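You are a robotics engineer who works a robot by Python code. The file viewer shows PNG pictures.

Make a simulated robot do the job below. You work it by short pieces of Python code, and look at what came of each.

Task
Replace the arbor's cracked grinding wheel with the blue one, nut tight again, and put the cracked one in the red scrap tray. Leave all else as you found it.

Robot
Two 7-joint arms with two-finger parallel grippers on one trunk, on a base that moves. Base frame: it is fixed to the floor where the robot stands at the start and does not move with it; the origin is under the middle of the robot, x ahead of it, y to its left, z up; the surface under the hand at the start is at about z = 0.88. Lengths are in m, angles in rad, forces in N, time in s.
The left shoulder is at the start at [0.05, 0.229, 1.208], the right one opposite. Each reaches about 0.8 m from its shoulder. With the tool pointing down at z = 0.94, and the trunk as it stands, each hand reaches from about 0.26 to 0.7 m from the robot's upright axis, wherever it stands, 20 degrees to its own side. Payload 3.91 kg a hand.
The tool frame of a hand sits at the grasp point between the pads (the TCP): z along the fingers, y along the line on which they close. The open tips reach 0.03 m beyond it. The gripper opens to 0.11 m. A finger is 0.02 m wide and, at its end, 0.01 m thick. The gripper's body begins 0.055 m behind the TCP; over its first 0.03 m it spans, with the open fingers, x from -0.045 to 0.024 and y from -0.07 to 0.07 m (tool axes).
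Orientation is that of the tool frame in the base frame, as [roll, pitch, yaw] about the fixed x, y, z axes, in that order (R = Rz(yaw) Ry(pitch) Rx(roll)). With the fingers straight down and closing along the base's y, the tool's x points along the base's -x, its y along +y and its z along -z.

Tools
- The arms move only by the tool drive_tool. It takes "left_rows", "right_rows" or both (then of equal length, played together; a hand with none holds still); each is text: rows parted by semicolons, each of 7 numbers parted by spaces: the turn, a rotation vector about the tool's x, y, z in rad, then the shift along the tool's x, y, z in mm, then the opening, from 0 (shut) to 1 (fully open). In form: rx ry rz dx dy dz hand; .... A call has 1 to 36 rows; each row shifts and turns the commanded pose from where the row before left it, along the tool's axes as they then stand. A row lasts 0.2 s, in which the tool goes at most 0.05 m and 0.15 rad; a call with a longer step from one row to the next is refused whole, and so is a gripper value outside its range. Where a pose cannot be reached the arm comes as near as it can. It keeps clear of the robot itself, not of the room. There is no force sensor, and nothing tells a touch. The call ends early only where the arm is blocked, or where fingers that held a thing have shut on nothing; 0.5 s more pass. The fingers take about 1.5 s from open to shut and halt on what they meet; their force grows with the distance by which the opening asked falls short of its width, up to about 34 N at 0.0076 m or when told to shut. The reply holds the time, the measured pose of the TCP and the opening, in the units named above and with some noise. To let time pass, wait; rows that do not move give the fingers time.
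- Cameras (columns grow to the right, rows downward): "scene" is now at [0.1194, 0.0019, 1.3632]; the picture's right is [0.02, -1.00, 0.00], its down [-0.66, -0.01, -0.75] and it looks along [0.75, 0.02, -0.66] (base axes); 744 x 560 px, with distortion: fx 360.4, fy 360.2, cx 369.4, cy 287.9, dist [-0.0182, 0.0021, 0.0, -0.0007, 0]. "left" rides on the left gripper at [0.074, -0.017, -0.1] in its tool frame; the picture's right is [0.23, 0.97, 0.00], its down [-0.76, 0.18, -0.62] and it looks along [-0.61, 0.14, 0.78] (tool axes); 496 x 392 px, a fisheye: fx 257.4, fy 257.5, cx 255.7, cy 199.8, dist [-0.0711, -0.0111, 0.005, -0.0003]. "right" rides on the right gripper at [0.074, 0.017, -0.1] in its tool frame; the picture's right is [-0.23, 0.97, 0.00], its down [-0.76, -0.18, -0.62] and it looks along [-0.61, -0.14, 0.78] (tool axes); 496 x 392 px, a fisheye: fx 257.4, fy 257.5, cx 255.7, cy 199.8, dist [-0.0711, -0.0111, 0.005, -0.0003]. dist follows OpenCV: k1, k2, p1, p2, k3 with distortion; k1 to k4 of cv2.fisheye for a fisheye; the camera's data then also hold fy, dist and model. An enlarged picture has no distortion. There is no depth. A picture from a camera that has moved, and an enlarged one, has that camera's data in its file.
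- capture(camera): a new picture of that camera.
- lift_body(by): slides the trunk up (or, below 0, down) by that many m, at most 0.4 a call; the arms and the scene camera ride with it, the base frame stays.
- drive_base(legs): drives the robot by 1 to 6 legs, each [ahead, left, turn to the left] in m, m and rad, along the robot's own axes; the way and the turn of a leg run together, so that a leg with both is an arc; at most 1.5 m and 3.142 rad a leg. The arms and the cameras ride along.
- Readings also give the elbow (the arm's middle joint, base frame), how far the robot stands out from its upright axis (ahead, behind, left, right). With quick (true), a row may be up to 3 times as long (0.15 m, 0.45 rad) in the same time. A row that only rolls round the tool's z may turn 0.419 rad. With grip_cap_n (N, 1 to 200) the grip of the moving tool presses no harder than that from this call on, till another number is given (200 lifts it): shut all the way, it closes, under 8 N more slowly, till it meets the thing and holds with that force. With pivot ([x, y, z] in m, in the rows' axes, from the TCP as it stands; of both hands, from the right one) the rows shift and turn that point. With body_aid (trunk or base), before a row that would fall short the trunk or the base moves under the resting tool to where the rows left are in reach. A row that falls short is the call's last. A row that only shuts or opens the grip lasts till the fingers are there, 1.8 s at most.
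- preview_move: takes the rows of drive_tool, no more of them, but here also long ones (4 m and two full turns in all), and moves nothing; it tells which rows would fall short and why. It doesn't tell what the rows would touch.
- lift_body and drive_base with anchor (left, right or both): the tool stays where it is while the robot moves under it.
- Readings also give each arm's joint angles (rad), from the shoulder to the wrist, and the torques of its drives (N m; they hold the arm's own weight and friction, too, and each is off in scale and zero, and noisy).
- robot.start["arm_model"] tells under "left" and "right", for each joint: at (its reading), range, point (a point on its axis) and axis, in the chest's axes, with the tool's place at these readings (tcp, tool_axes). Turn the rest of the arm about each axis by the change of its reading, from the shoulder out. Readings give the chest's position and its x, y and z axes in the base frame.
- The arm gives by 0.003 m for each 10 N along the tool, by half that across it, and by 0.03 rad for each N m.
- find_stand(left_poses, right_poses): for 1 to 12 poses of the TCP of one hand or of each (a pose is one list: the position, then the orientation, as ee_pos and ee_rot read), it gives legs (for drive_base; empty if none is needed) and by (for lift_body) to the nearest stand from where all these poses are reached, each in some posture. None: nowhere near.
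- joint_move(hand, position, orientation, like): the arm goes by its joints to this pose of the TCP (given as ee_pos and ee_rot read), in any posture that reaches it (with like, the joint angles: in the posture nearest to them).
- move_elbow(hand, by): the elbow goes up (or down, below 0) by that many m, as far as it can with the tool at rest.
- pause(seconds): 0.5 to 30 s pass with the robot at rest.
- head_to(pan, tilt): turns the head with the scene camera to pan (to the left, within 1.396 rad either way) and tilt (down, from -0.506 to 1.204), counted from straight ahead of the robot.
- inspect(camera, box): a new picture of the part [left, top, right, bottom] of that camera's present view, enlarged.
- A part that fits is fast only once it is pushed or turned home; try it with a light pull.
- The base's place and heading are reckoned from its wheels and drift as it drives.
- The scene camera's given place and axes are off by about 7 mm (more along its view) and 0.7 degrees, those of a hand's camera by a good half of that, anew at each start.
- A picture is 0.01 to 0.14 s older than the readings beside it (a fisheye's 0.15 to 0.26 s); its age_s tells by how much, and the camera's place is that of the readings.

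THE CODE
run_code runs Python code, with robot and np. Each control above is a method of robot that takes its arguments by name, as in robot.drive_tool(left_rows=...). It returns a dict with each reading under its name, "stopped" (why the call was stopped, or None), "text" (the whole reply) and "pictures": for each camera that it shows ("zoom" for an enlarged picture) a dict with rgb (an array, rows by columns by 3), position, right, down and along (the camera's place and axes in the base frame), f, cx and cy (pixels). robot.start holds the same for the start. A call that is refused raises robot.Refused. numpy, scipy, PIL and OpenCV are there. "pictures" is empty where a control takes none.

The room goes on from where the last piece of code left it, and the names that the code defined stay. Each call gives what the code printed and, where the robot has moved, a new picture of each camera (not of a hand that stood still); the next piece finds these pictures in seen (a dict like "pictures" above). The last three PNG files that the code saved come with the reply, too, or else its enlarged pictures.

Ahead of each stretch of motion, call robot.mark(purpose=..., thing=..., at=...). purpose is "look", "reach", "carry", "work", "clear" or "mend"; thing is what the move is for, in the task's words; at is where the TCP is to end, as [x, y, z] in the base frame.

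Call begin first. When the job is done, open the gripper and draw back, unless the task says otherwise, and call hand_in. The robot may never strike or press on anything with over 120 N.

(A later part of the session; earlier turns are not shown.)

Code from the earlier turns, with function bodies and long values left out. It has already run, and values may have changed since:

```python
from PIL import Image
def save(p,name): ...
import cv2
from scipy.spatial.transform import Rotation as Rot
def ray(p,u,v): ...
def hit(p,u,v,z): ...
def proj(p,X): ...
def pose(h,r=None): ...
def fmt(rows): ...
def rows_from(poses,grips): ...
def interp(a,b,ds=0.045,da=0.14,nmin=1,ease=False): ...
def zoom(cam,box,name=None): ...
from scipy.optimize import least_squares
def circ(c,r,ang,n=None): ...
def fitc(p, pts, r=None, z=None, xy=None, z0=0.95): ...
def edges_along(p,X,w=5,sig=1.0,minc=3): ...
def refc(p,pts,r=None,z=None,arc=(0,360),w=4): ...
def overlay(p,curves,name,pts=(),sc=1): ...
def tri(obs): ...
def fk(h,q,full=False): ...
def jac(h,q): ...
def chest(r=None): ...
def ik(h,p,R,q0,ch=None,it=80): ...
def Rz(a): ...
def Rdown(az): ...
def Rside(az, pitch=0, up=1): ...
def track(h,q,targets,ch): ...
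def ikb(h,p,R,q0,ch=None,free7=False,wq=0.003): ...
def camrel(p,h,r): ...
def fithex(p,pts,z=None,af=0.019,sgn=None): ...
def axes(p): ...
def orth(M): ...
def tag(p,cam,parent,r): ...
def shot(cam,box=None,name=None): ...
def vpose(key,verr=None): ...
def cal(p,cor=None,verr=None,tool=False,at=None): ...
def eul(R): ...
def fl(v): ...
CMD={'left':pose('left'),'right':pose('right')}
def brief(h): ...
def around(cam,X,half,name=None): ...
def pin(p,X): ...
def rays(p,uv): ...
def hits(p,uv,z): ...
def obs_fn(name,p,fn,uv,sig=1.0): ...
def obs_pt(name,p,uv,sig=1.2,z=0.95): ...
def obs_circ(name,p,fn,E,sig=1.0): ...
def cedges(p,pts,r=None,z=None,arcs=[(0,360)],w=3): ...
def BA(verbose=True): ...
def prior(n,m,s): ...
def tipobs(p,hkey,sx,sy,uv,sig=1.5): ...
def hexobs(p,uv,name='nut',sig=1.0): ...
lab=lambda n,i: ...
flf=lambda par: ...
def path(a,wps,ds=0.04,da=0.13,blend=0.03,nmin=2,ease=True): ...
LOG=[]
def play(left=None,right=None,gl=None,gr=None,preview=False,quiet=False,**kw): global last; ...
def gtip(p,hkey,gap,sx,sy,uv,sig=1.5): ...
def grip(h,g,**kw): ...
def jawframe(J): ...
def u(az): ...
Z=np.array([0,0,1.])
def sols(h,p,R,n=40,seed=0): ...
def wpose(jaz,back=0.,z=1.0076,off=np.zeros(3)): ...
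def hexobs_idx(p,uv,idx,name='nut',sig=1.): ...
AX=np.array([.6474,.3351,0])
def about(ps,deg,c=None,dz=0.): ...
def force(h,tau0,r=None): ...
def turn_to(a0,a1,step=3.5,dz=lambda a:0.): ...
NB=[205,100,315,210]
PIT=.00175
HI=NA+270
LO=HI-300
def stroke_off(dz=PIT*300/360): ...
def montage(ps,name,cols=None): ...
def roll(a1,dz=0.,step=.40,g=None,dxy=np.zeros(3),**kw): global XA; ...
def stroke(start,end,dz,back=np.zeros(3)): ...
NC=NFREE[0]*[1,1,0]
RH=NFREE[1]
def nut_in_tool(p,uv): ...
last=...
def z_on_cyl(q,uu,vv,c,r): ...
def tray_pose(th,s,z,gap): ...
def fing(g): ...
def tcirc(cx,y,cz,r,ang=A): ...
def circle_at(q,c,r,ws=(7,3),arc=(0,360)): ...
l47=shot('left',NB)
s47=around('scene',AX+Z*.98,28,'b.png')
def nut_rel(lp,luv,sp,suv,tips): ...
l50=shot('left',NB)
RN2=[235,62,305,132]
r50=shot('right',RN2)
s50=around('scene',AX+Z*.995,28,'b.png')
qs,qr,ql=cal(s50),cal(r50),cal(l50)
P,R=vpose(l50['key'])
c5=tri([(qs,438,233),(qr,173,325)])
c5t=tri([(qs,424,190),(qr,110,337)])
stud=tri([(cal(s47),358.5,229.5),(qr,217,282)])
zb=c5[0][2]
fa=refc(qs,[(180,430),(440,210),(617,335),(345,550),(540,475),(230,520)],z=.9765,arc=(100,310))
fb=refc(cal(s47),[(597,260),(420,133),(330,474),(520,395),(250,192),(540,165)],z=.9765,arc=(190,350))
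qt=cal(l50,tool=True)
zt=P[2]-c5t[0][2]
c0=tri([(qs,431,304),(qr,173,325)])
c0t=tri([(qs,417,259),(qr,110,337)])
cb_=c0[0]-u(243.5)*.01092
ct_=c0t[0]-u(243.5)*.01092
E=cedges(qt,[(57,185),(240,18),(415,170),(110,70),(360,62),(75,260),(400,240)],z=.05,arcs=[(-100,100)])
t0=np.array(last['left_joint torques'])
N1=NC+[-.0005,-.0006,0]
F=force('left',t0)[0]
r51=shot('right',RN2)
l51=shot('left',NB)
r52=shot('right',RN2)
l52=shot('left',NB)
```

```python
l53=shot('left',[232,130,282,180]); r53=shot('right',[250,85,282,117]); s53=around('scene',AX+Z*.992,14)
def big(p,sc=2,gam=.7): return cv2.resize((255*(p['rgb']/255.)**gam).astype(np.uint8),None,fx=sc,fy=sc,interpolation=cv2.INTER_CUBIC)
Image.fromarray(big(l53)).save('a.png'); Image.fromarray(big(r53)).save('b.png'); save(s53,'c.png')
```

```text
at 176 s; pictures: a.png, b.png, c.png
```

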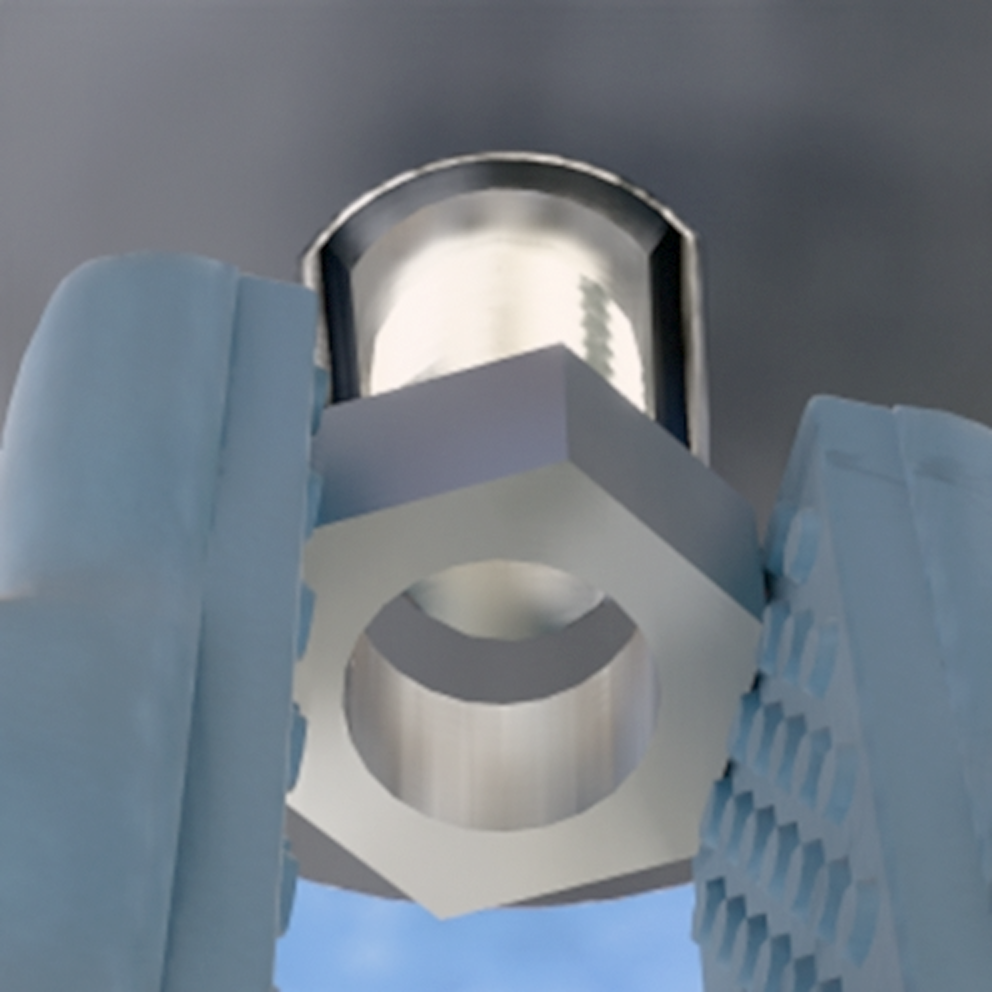

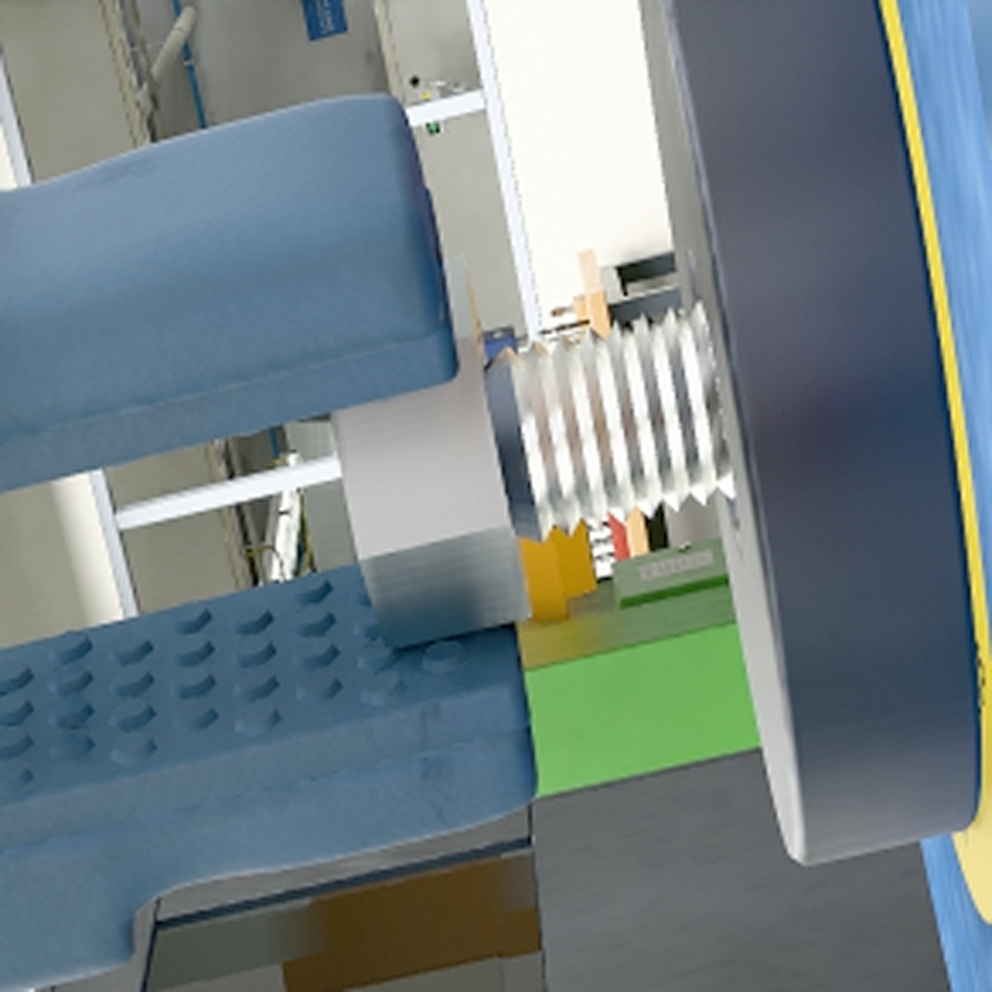

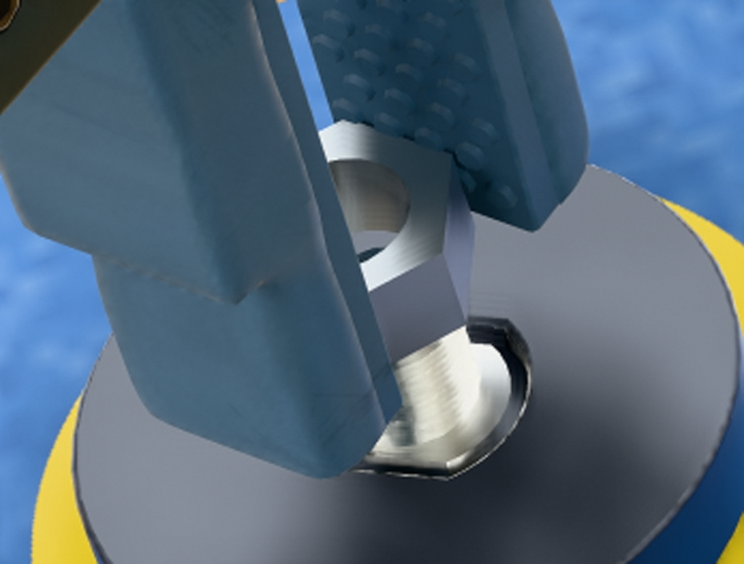

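```python
qt=cal(l53,tool=True); zb=.0288
hb=fitc(qt,np.array([(365,632),(410,678),(500,704),(590,678),(638,628)])/2,z=zb)[0]; sb=np.array([hit(qt,a/2,b/2,zb+.0002) for a,b in [(408,598),(450,628),(505,639),(560,629),(603,598)]])
s=least_squares(lambda x:np.linalg.norm(sb[:,:2]-x,axis=1)-.0047,[.001,0]); print(hb,s.x); dxy=s.x-hb[:2]; print(dxy)
assert np.linalg.norm(dxy)<.0022
N1=N1+RH[:,0]*dxy[0]+RH[:,1]*dxy[1]
robot.mark(purpose="mend",thing="nut onto the stud",at=fl(N1+Z*1.0113))
play(left=[(CMD['left'][0]+Z*.0035,RH),(CMD['left'][0]+Z*.0056,RH),(N1+Z*1.0204,RH)]); print(force('left',t0)[0])
l54=shot('left',[232,130,282,180]); r54=shot('right',[250,85,282,117]); Image.fromarray(big(l54)).save('a.png'); Image.fromarray(big(r54)).save('b.png')
```

```text
[-0.0009 -0.0004  0.0288  0.0063] [ 0.0004 -0.0005]
[ 0.0014 -0.0001]
t 177.4 stopped None left [0.6465 0.3324 1.0212] rot [3.14, 0.004, -2.035] xaz 243.40 gap 0.0184 
  q [1.653, 1.138, -1.658, 2.215, 1.59, -1.543, 2.573] tau [7.95, -1.51, 6.03, 0.48, 0.04, -0.17, 0.12] 
  elbow [0.5948, 0.6285, 1.2194] chest [0.2213, 0.2379, 1.2092] err [ 0.7242 -0.8287  0.8   ] [ 0.2458 -0.0203 -0.3419]
[ 1.4329 -2.6247  2.4446]
at 177 s; pictures: scene, a.png, b.png
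```

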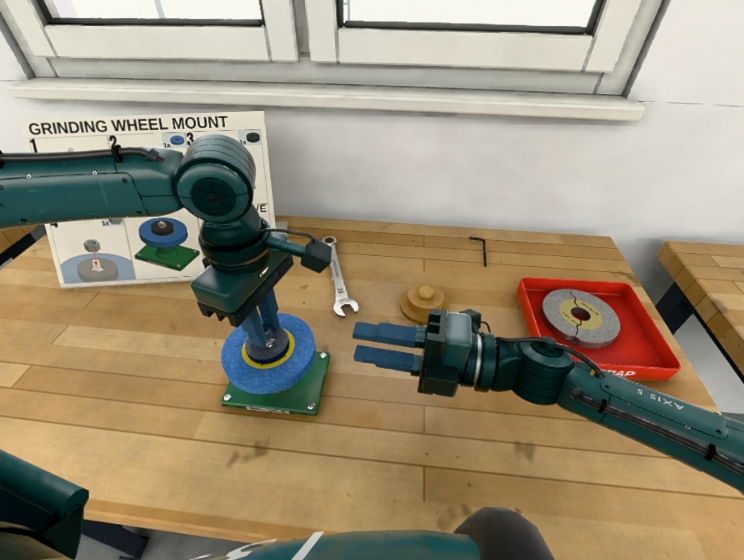

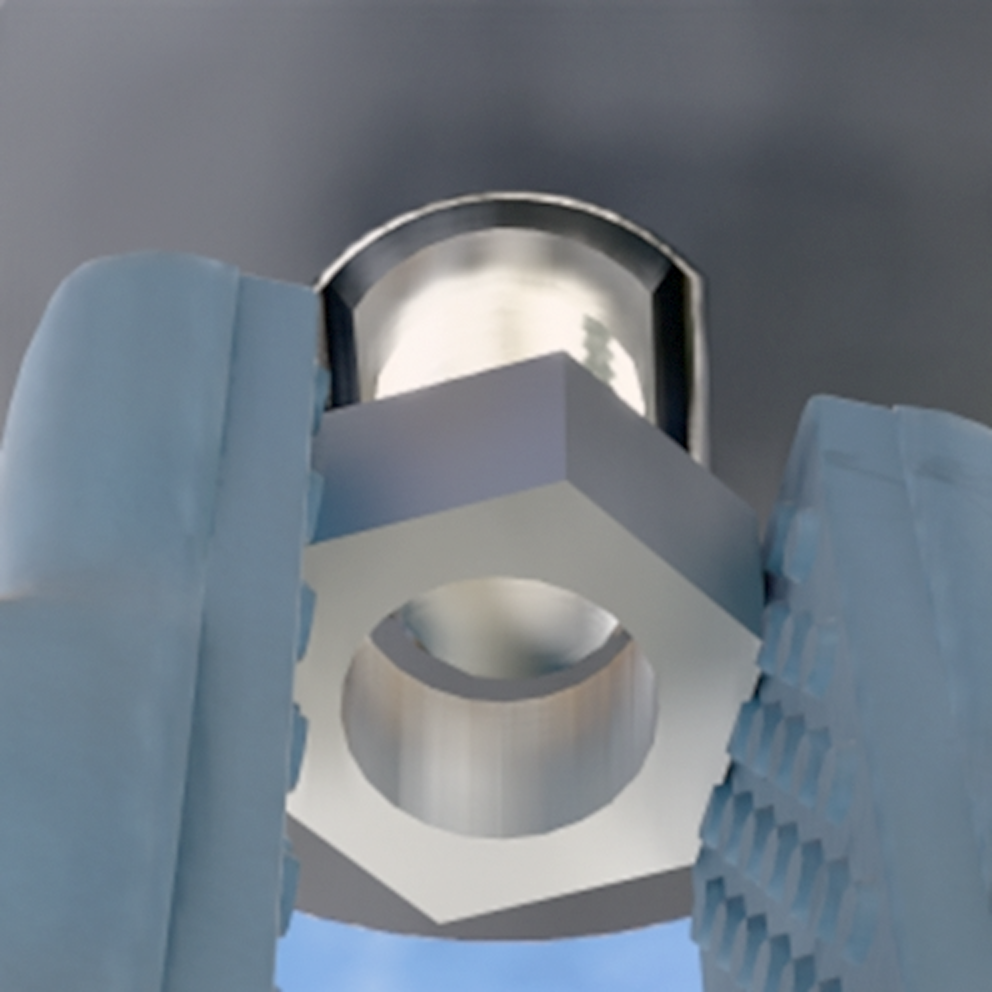

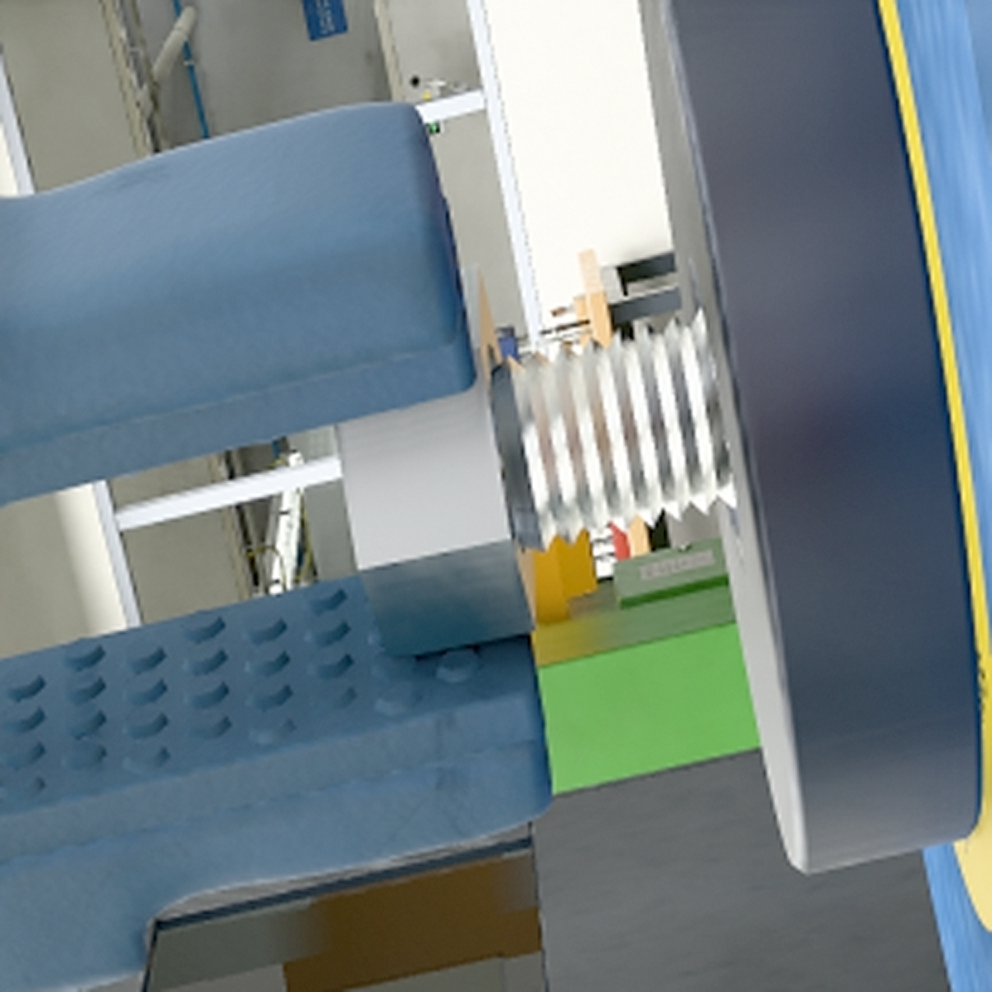

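```python
l55=shot('left',NB); r55=shot('right',RN2); montage([l52,r52,l55,r55],'a.png',2)
def flange_tool(p,z0):
    qt=cal(p,tool=True); c=np.array([0,0,z0,.0349])
    for w in (12,5,3):
        E=np.vstack([edges_along(qt,circ(c[:3],c[3],np.radians(np.linspace(a,b,40))),w=w,minc=8).reshape(-1,2) for a,b in [(-95,-20),(5,75)]]); c,e=fitc(qt,E,r=.035,z0=z0)
    return c*1000,e
for p,z in ((l50,.061),(l52,.055),(l55,.055),(l47,.031)): print(flange_tool(p,z))
def nutpose(p,top,bot,hole_top):
    qt=cal(p,tool=True)
    def f(x):
        Rn=Rot.from_rotvec([0,x[3],0]).as_matrix(); H=circ([0,0,0],.01092,np.arange(6)*np.pi/3); out=[]
        for k,uv in top: out.append(pin(qt,x[:3]+Rn@H[k])[0]-(np.array(uv)+.5)/2+.5)
        for k,uv in bot: out.append(pin(qt,x[:3]+Rn@(H[k]+[0,0,.0096]))[0]-(np.array(uv)+.5)/2+.5)
        return np.r_[np.ravel(out),(x[2]-.019)/.001]
    s=least_squares(f,[0,0,.019,0],x_scale=1e-3); return s.x[:3]*1000,np.degrees(s.x[3]),s.cost
print(nutpose(l53,[(0,(570,461)),(3,(443,918))],[(0,(562,343))],None)); print(nutpose(l54,[(0,(567,480)),(3,(441,923))],[(0,(564,351))],None))
print(LOG[-2][0]['text'][:600])
```

```text
(array([-0.2131, -0.3713, 65.6866, 35.    ]), np.float64(0.02615673238849247))
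(array([-0.395 , -0.3202, 56.79  , 35.    ]), np.float64(0.02076360998132825))
(array([-1.7512,  0.0647, 55.9076, 35.    ]), np.float64(0.02420234819012552))
(array([ 0.5996, -0.7183, 31.1157, 35.    ]), np.float64(0.02031855799784658))
(array([-2.0328, -0.1381, 20.7404]), np.float64(0.8837456817957013), np.float64(3.0991080593632194))
(array([-2.3275, -0.1565, 20.2949]), np.float64(3.496537187348644), np.float64(1.3982646369934895))
time_s: 176.4
left_ee_pos: [0.6469, 0.3344, 1.0198]
left_ee_rot: [-3.139, 0.005, -2.033]
left_finger_gap: 0.0189
left_joint angles: [1.653, 1.147, -1.662, 2.217, 1.585, -1.539, 2.566]
left_joint torques: [3.79, -1.38, 2.32, 0.7, -0.13, 0.51, 0.08]
left_elbow: [0.5937, 0.631, 1.2191]
right_ee_pos: [0.6093, 0.1898, 1.0046]
right_ee_rot: [-1.575, -0.006, -0.265]
right_finger_gap: 0.0357
right_joint angles: [1.002, 0.501, -1.52, 1.707, -0.241, 0.483, -0.326]
right_joint torques: [10.57, -2.15, 6.65, 4.4, 0.36, 0.36, 0.08]
right_elbow: [0.3515, -0.2024, 1.0583]
left joints allow a turn about the to
at 177 s; pictures: a.png
```

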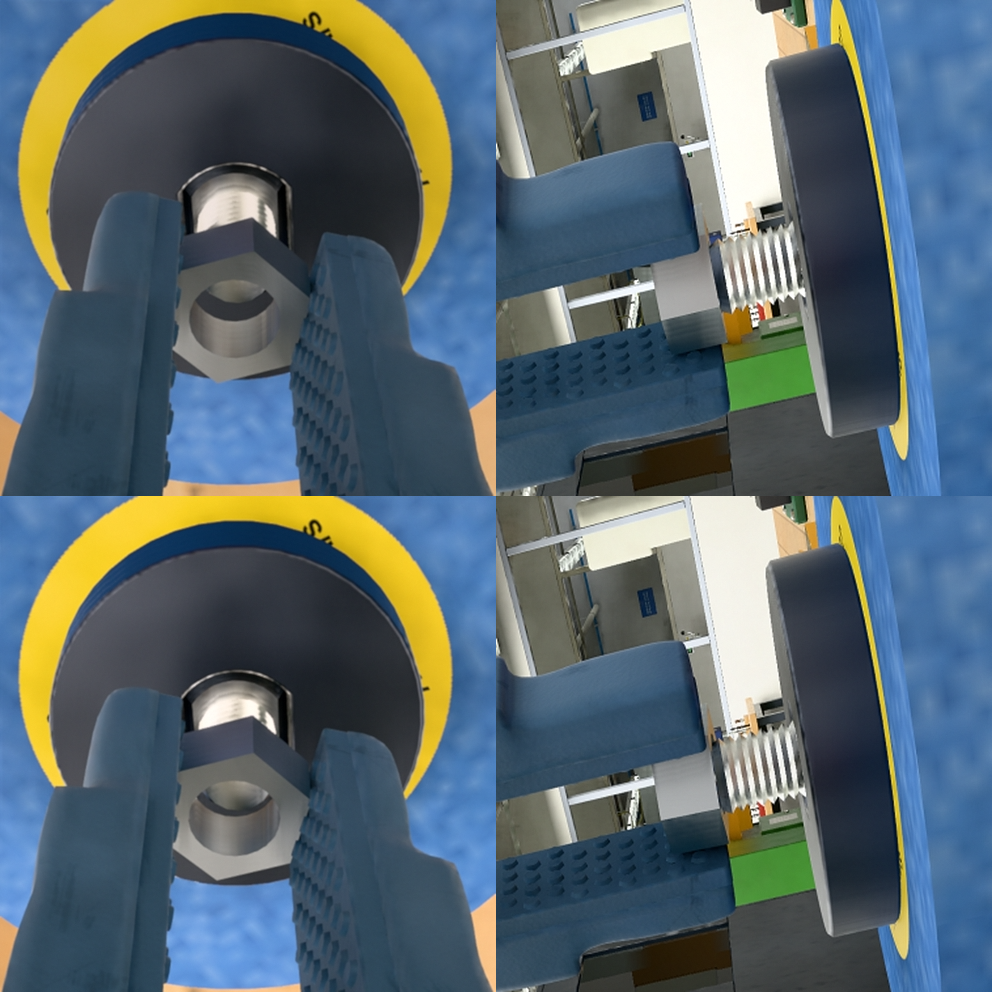

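```python
def settle():
    global last
    last=robot.pause(seconds=0.5)
settle(); print(force('left',t0)[0])
HB=[232,130,282,180]; RZ=[250,85,282,117]
l56=shot('left',HB); r56=shot('right',RZ); Image.fromarray(big(l56)).save('a.png'); Image.fromarray(big(r56)).save('b.png'); print(flange_tool(shot('left',NB),.056))
```

```text
[ 0.6835 -0.2369  0.8901]
(array([-2.2681,  0.2486, 56.3706, 35.    ]), np.float64(0.023620501392661697))
at 178 s; pictures: scene, a.png, b.png
```

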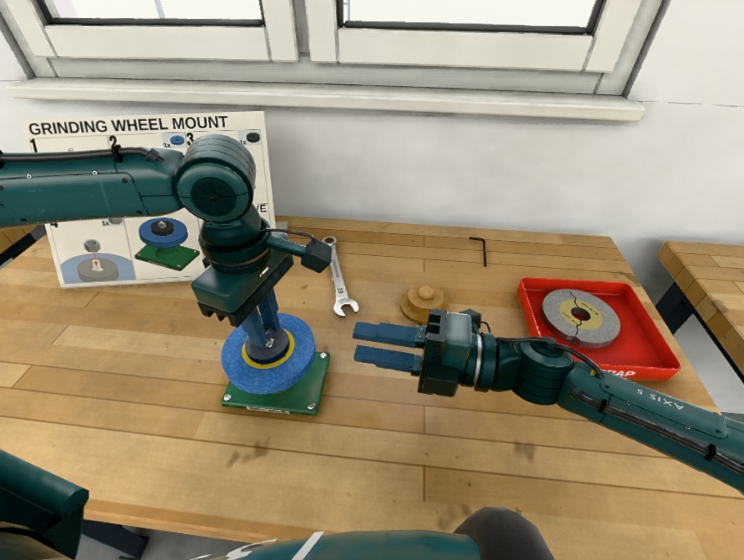

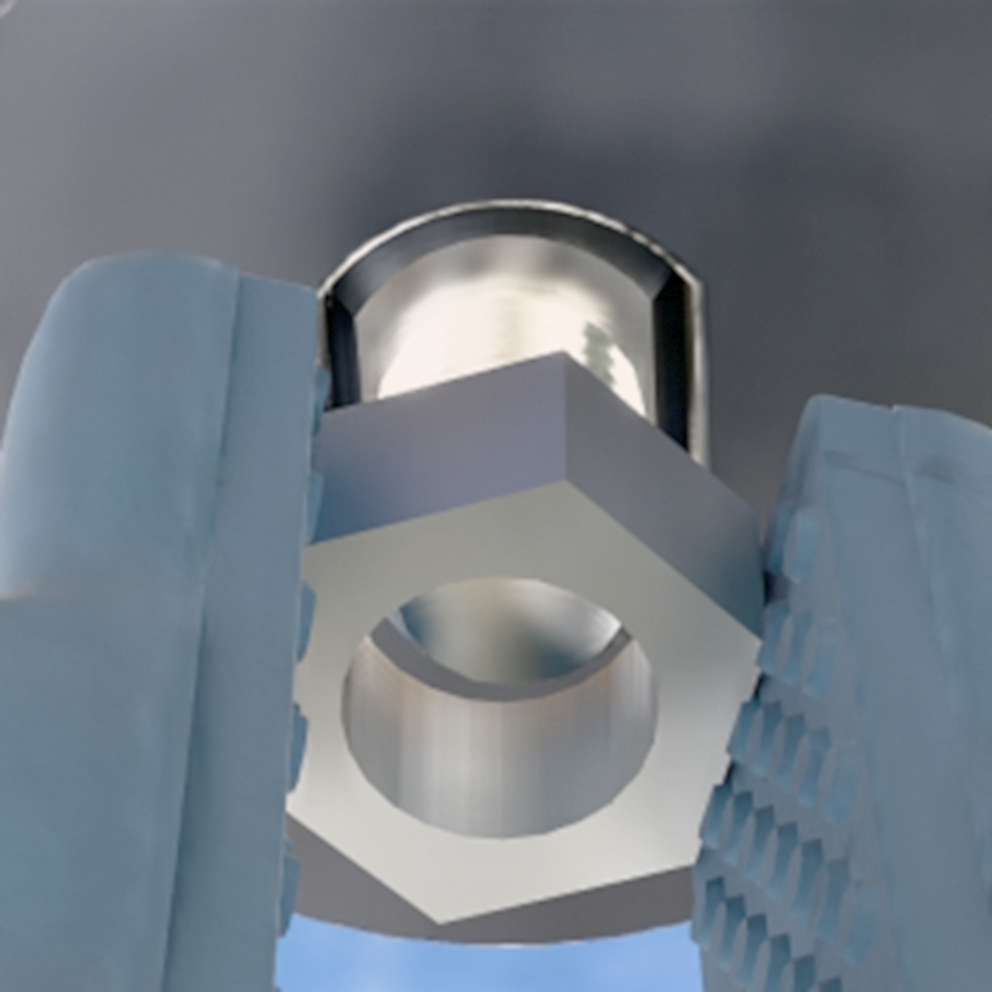

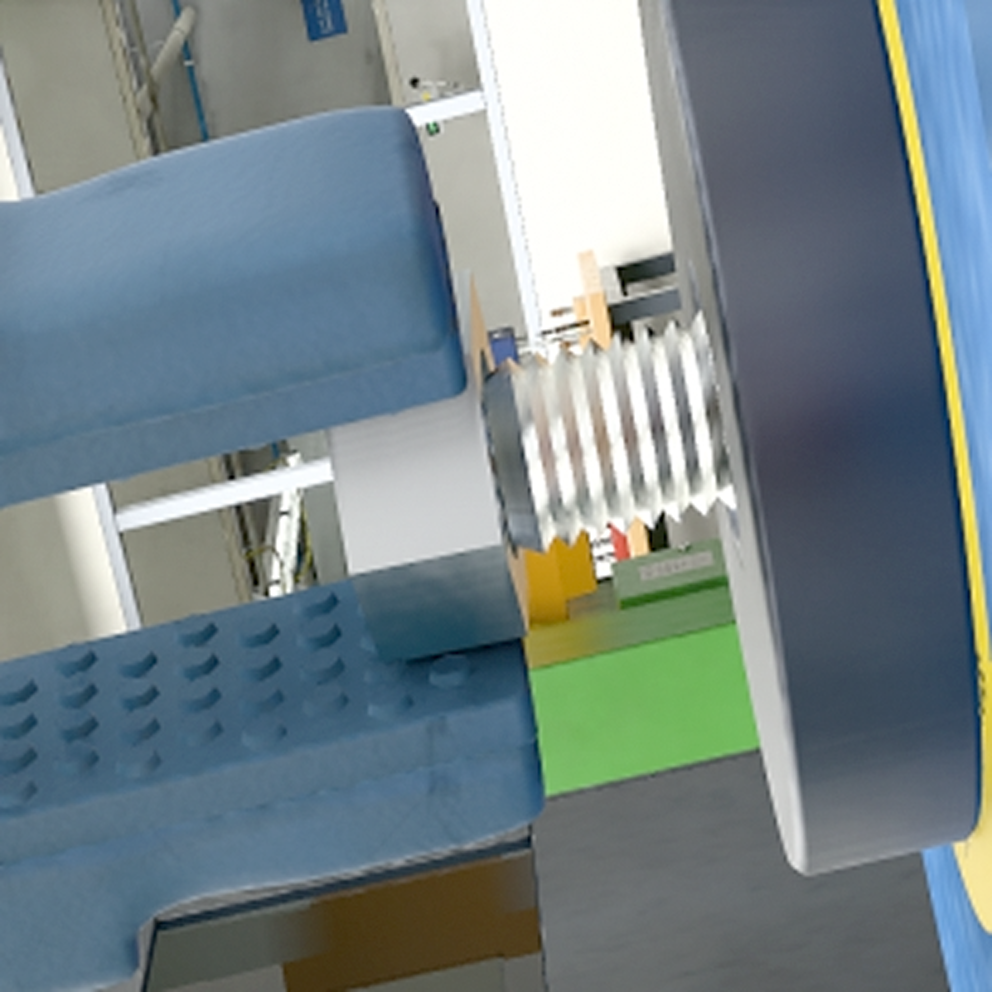

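```python
pv=np.array([-.0017,0,.0305]); NPV=CMD['left'][0]+RH@pv+RH@np.array([-.0005,.00035,0]); RT=RH@Rot.from_rotvec([0,-np.radians(3),0]).as_matrix()
def at_depth(d): return (NPV-Z*d-RT@pv,RT)
play(left=path(CMD['left'],[at_depth(-.0003)],da=.02,ease=False)+[at_depth(.0005),at_depth(.0013),at_depth(.002),at_depth(.002)]); F=force('left',t0)[0]; print(F)
l57=shot('left',HB); r57=shot('right',RZ); montage([l57,r57],'a.png')
```

```text
t 179.3 stopped None left [0.645  0.3316 1.0182] rot [-3.141, 0.054, -2.033] xaz 243.52 gap 0.0184 
  q [1.653, 1.108, -1.669, 2.225, 1.557, -1.573, 2.613] tau [7.41, -0.71, 5.63, 0.63, -0.15, -0.04, 0.09] 
  elbow [0.5985, 0.6212, 1.2209] chest [0.2213, 0.2379, 1.2092] err [ 0.022  -0.8025 -0.0692] [ 0.0691 -0.0721 -0.2293]
[ 0.812  -0.3156  0.1794]
at 179 s; pictures: scene, a.png
```

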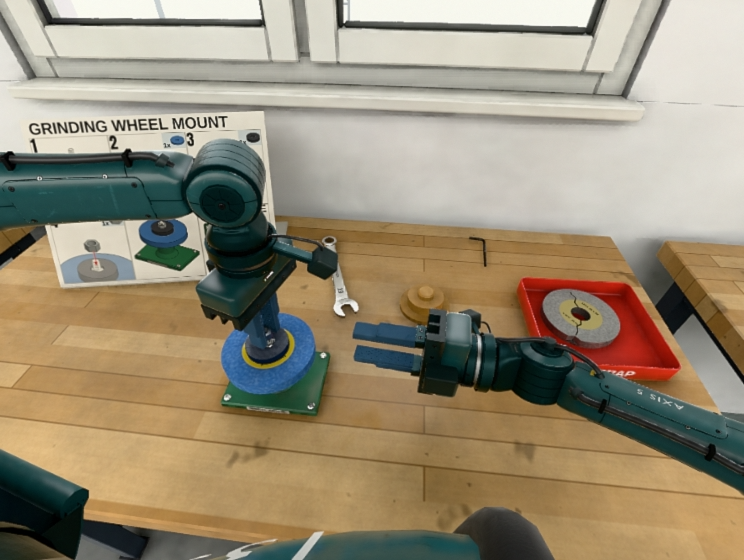

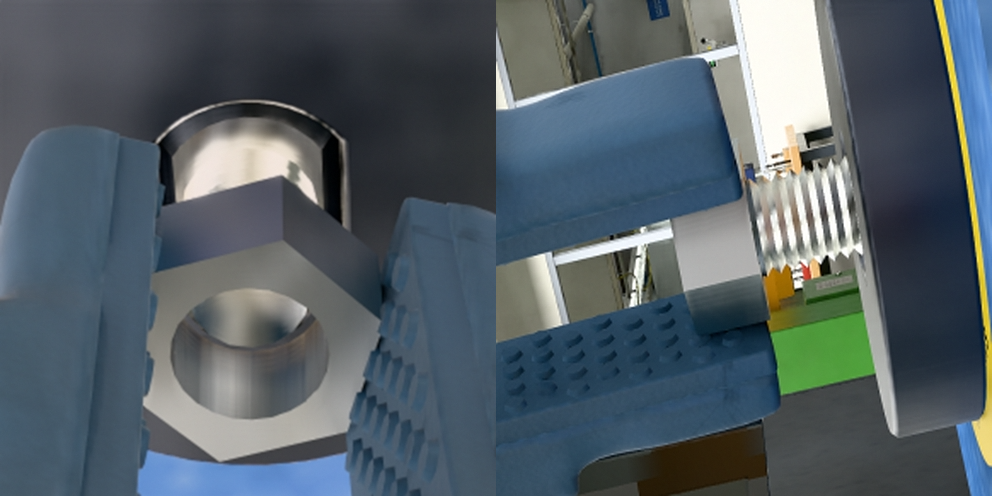

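```python
play(left=[at_depth(d) for d in (.0032,.0045)],quiet=True); F=force('left',t0)[0]; print(F)
if F[2]>-3:
    play(left=[at_depth(d) for d in (.0057,.0067,.0075,.0075)]); print(force('left',t0)[0])
l58=shot('left',HB); r58=shot('right',RZ); montage([l58,r58],'a.png')
```

```text
[ 1.1967 -2.574   0.3254]
t 180.9 stopped None left [0.645  0.3323 1.0151] rot [-3.141, 0.054, -2.033] xaz 243.52 gap 0.0184 
  q [1.642, 1.108, -1.674, 2.224, 1.545, -1.566, 2.613] tau [7.24, -1.2, 5.23, 0.9, -0.13, 0.0, 0.09] 
  elbow [0.6007, 0.6213, 1.2188] chest [0.2211, 0.2379, 1.2093] err [ 0.022  -0.1025  2.3308] [ 0.0691 -0.0721 -0.2293]
[ 0.097  -1.5166 -1.1267]
at 181 s; pictures: scene, left, a.png
```

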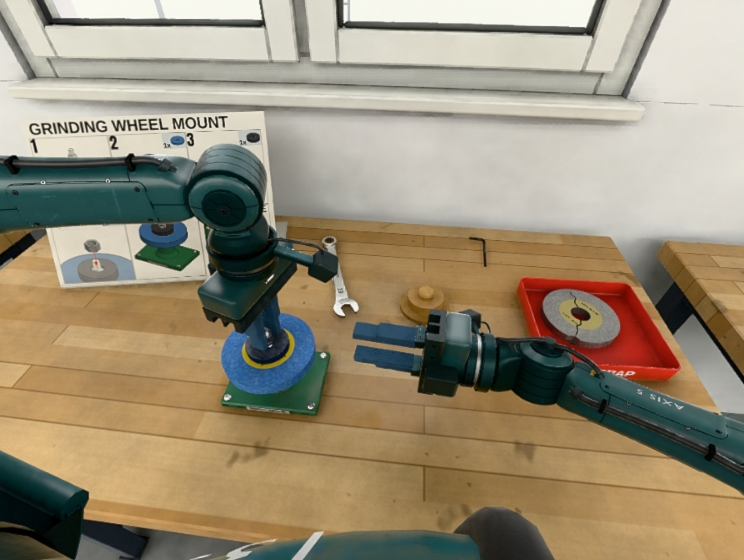

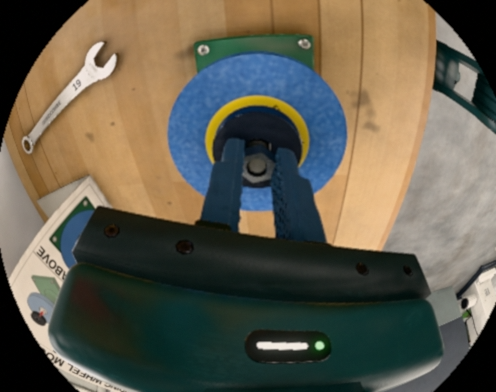

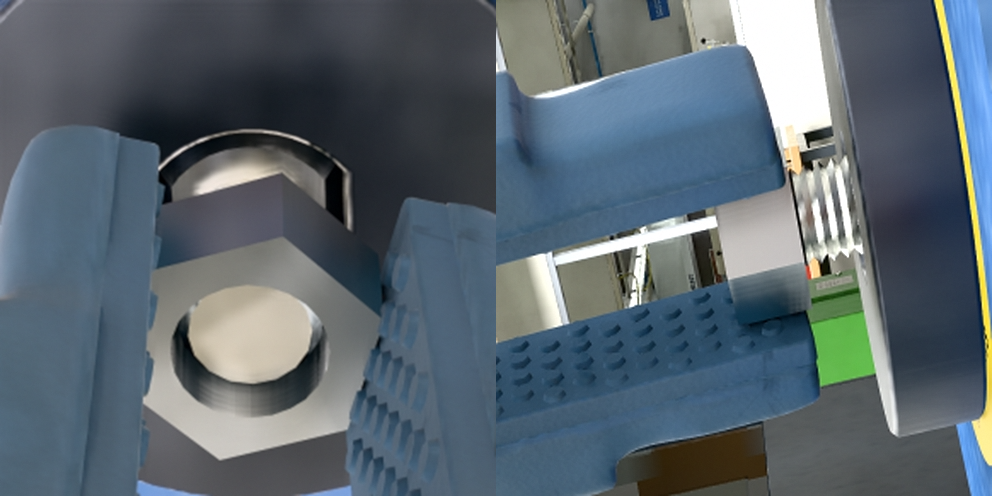

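```python
grip('left',.26,quiet=True); play(left=path(CMD['left'],[(NC+Z*1.0135,RH)],da=.03,ease=False),quiet=True); t0=np.array(last['left_joint torques'])
grip('left',0); print(force('left',t0)[0]); XA=HI
l59=shot('left',HB); r59=shot('right',RZ)
robot.mark(purpose="work",thing="screw the nut on",at=fl(NC+Z*1.007))
play(left=[(NC+Z*1.0128,RH)],quiet=True)
roll(LO,dz=-PIT*300/360); print(force('left',t0)[0])
l60=shot('left',HB); r60=shot('right',RZ); montage([l59,r59,l60,r60],'a.png',2)
```

```text
t 183.3 stopped None left [0.6471 0.3354 1.0125] rot [3.141, -0.002, -2.029] xaz 243.75 gap 0.0188 
  q [1.63, 1.147, -1.662, 2.217, 1.569, -1.527, 2.569] tau [7.58, -0.91, 5.85, 0.83, -0.06, 0.0, 0.05] 
  elbow [0.5937, 0.6285, 1.2135] chest [0.2213, 0.2379, 1.2092] err [ 0.3  0.3 -1. ] [-0.0877  0.0811  0.0017]
[-1.2055  2.2222 -0.0728]
t 187.2 stopped None left [0.6464 0.3347 1.0114] rot [-3.141, 0.001, -0.983] xaz 303.68 gap 0.0183 
  q [1.649, 1.147, -1.684, 2.217, 1.573, -1.518, -2.667] tau [7.17, -0.67, 6.0, 0.55, -0.06, -0.1, 0.04] 
  elbow [0.5955, 0.6287, 1.2163] chest [0.2217, 0.2387, 1.2074] err [-0.4    -0.4     0.0583] [ 0.0665  0.0036 -0.0669]
[-0.3927  2.7916  0.1784]
at 187 s; pictures: scene, left, a.png
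```

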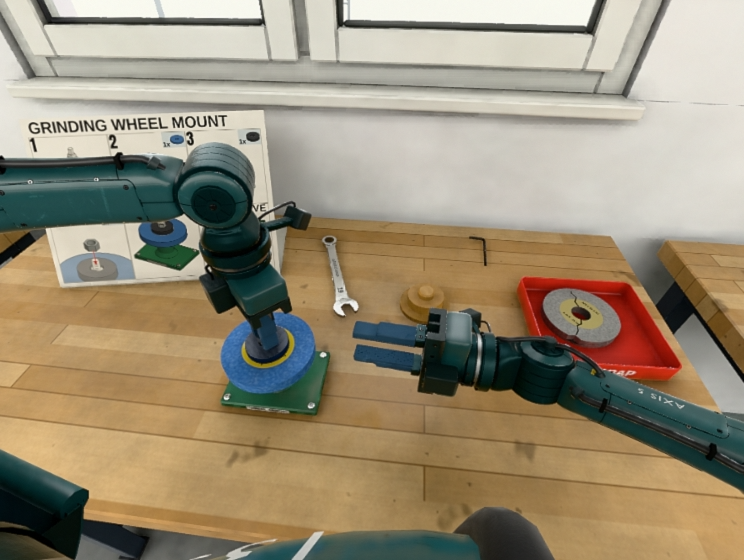

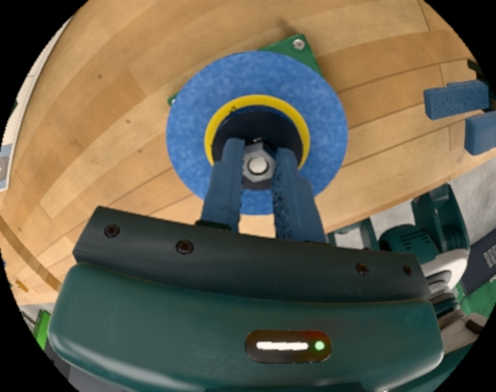

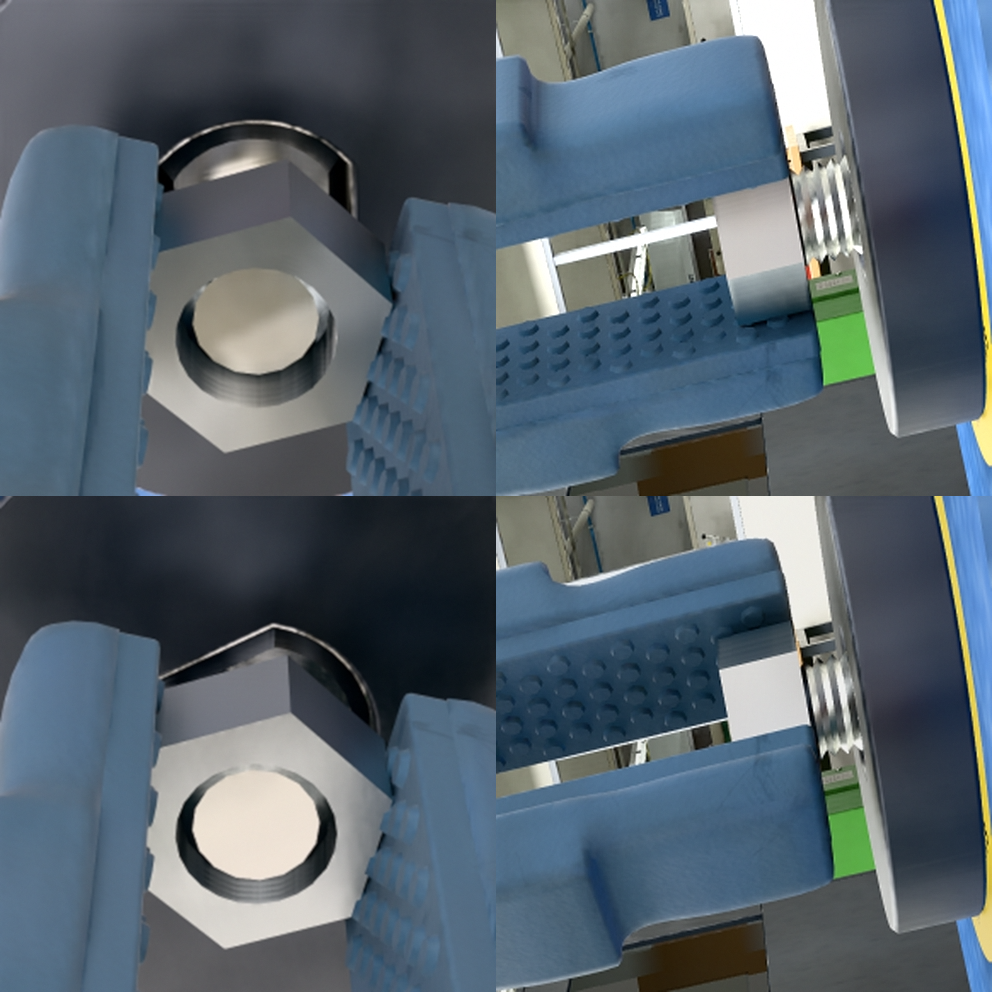

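```python
Rs=[r60];Ls=[l60]
for i in range(2):
    t0=stroke(HI,LO,-PIT*300/360); Rs.append(shot('right',RZ)); Ls.append(shot('left',HB))
montage(Rs+Ls,'a.png',3); Image.fromarray(big(Rs[-1])).save('b.png')
```

```text
195.8 gap 0.0185 0.0187 F [-0.1 -0.5  0.6] [ 1.3 -2.3 -3.3] z [0.6468 0.3351 1.0099] -2.669 [-0.23, -0.04, 0.07]
204.3 gap 0.0183 0.0183 F [-1.5  0.7 -0. ] [ 0.2 -1.   0.2] z [0.6468 0.3351 1.0084] -2.669 [-0.07, -0.03, 0.05]
at 204 s; pictures: scene, a.png, b.png
```

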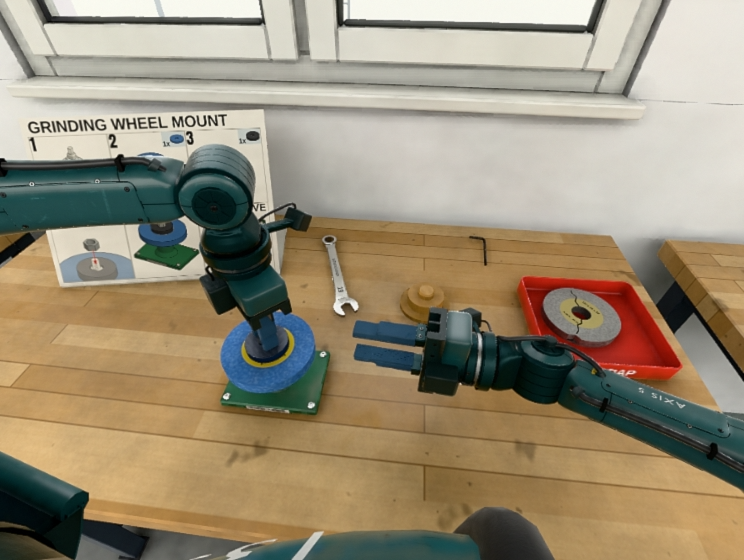

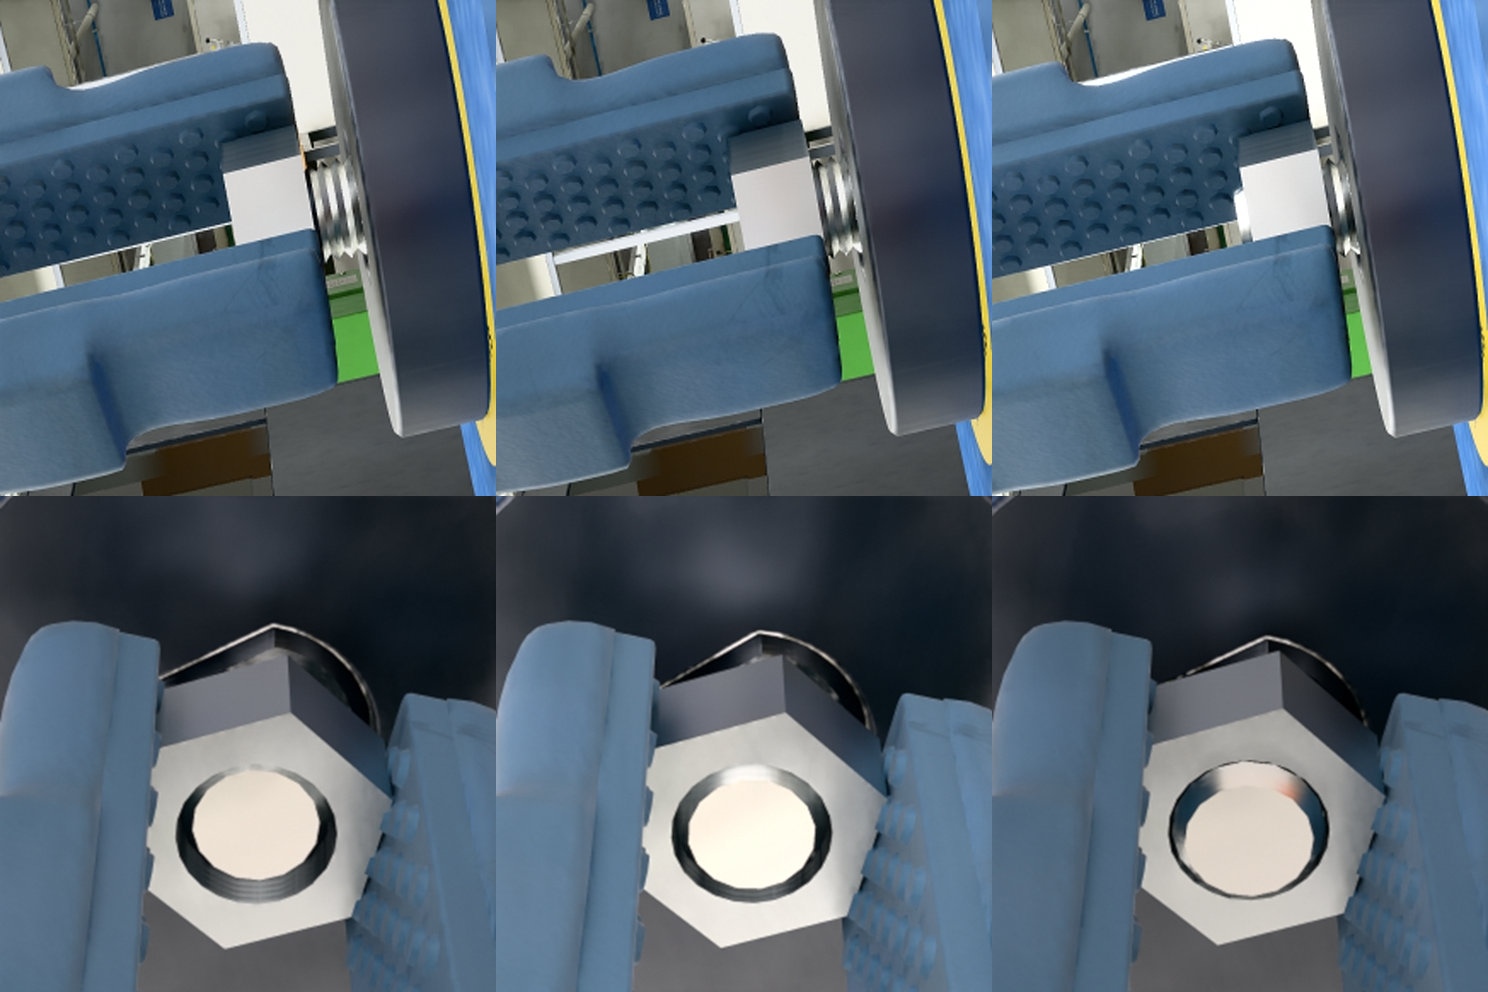

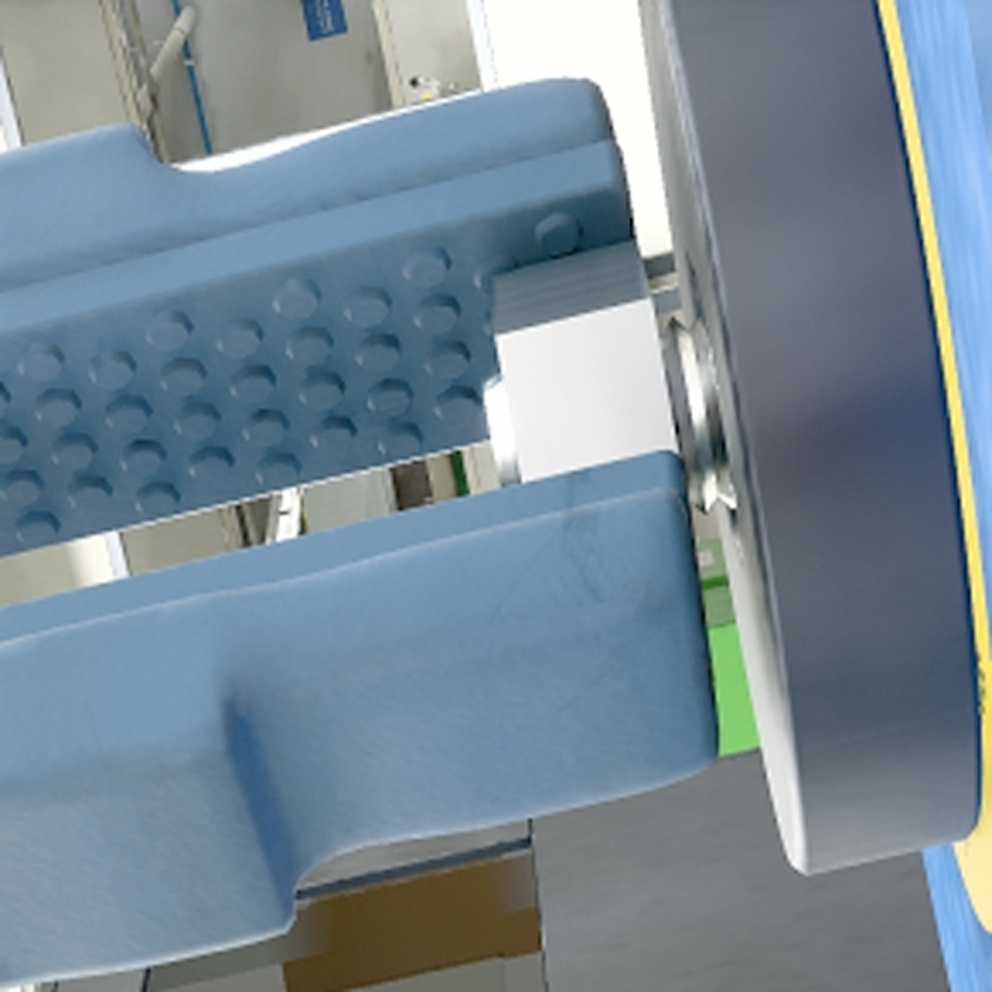

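```python
t0=stroke(HI,LO,-PIT*300/360,back=[0,0,.0017]); Rs=[shot('right',RZ)]; Ls=[shot('left',HB)]
t0=stroke(HI,HI-150,-PIT*150/360)
def seated():
    R=pose('left')[1]; ye=np.degrees(Rot.from_matrix(R@CMD['left'][1].T).as_rotvec()[2]); t7=last['left_joint torques'][6]; g=last['left_finger_gap']
    print('XA %.1f t7 %.2f yawerr %.2f gap %.4f'%(XA,t7,ye,g)); return t7<-.06 or g>.0196
while not seated() and XA>LO-1:
    roll(max(XA-22,LO-12),dz=-PIT*22/360,quiet=True)
Rs.append(shot('right',RZ)); Ls.append(shot('left',HB)); montage(Rs+Ls,'a.png',2)
```

```text
213.0 gap 0.0186 0.0183 F [ 1.6 -2.4 -0.4] [ 3.2 -0.3 -0.4] z [0.6468 0.3351 1.0087] -2.672 [-0.55, 0.17, 0.05]
220.3 gap 0.0188 0.0184 F [-0.6  0.2 -0.2] [-0.  -4.8 -0.7] z [0.6468 0.3351 1.0079] -0.047 [0.02, 0.34, 0.04]
XA 93.7 t7 0.04 yawerr -0.24 gap 0.0184
XA 71.7 t7 0.05 yawerr -0.30 gap 0.0184
XA 49.7 t7 0.05 yawerr -0.30 gap 0.0184
XA 27.7 t7 -0.07 yawerr 0.16 gap 0.0186
at 222 s; pictures: scene, left, a.png
```

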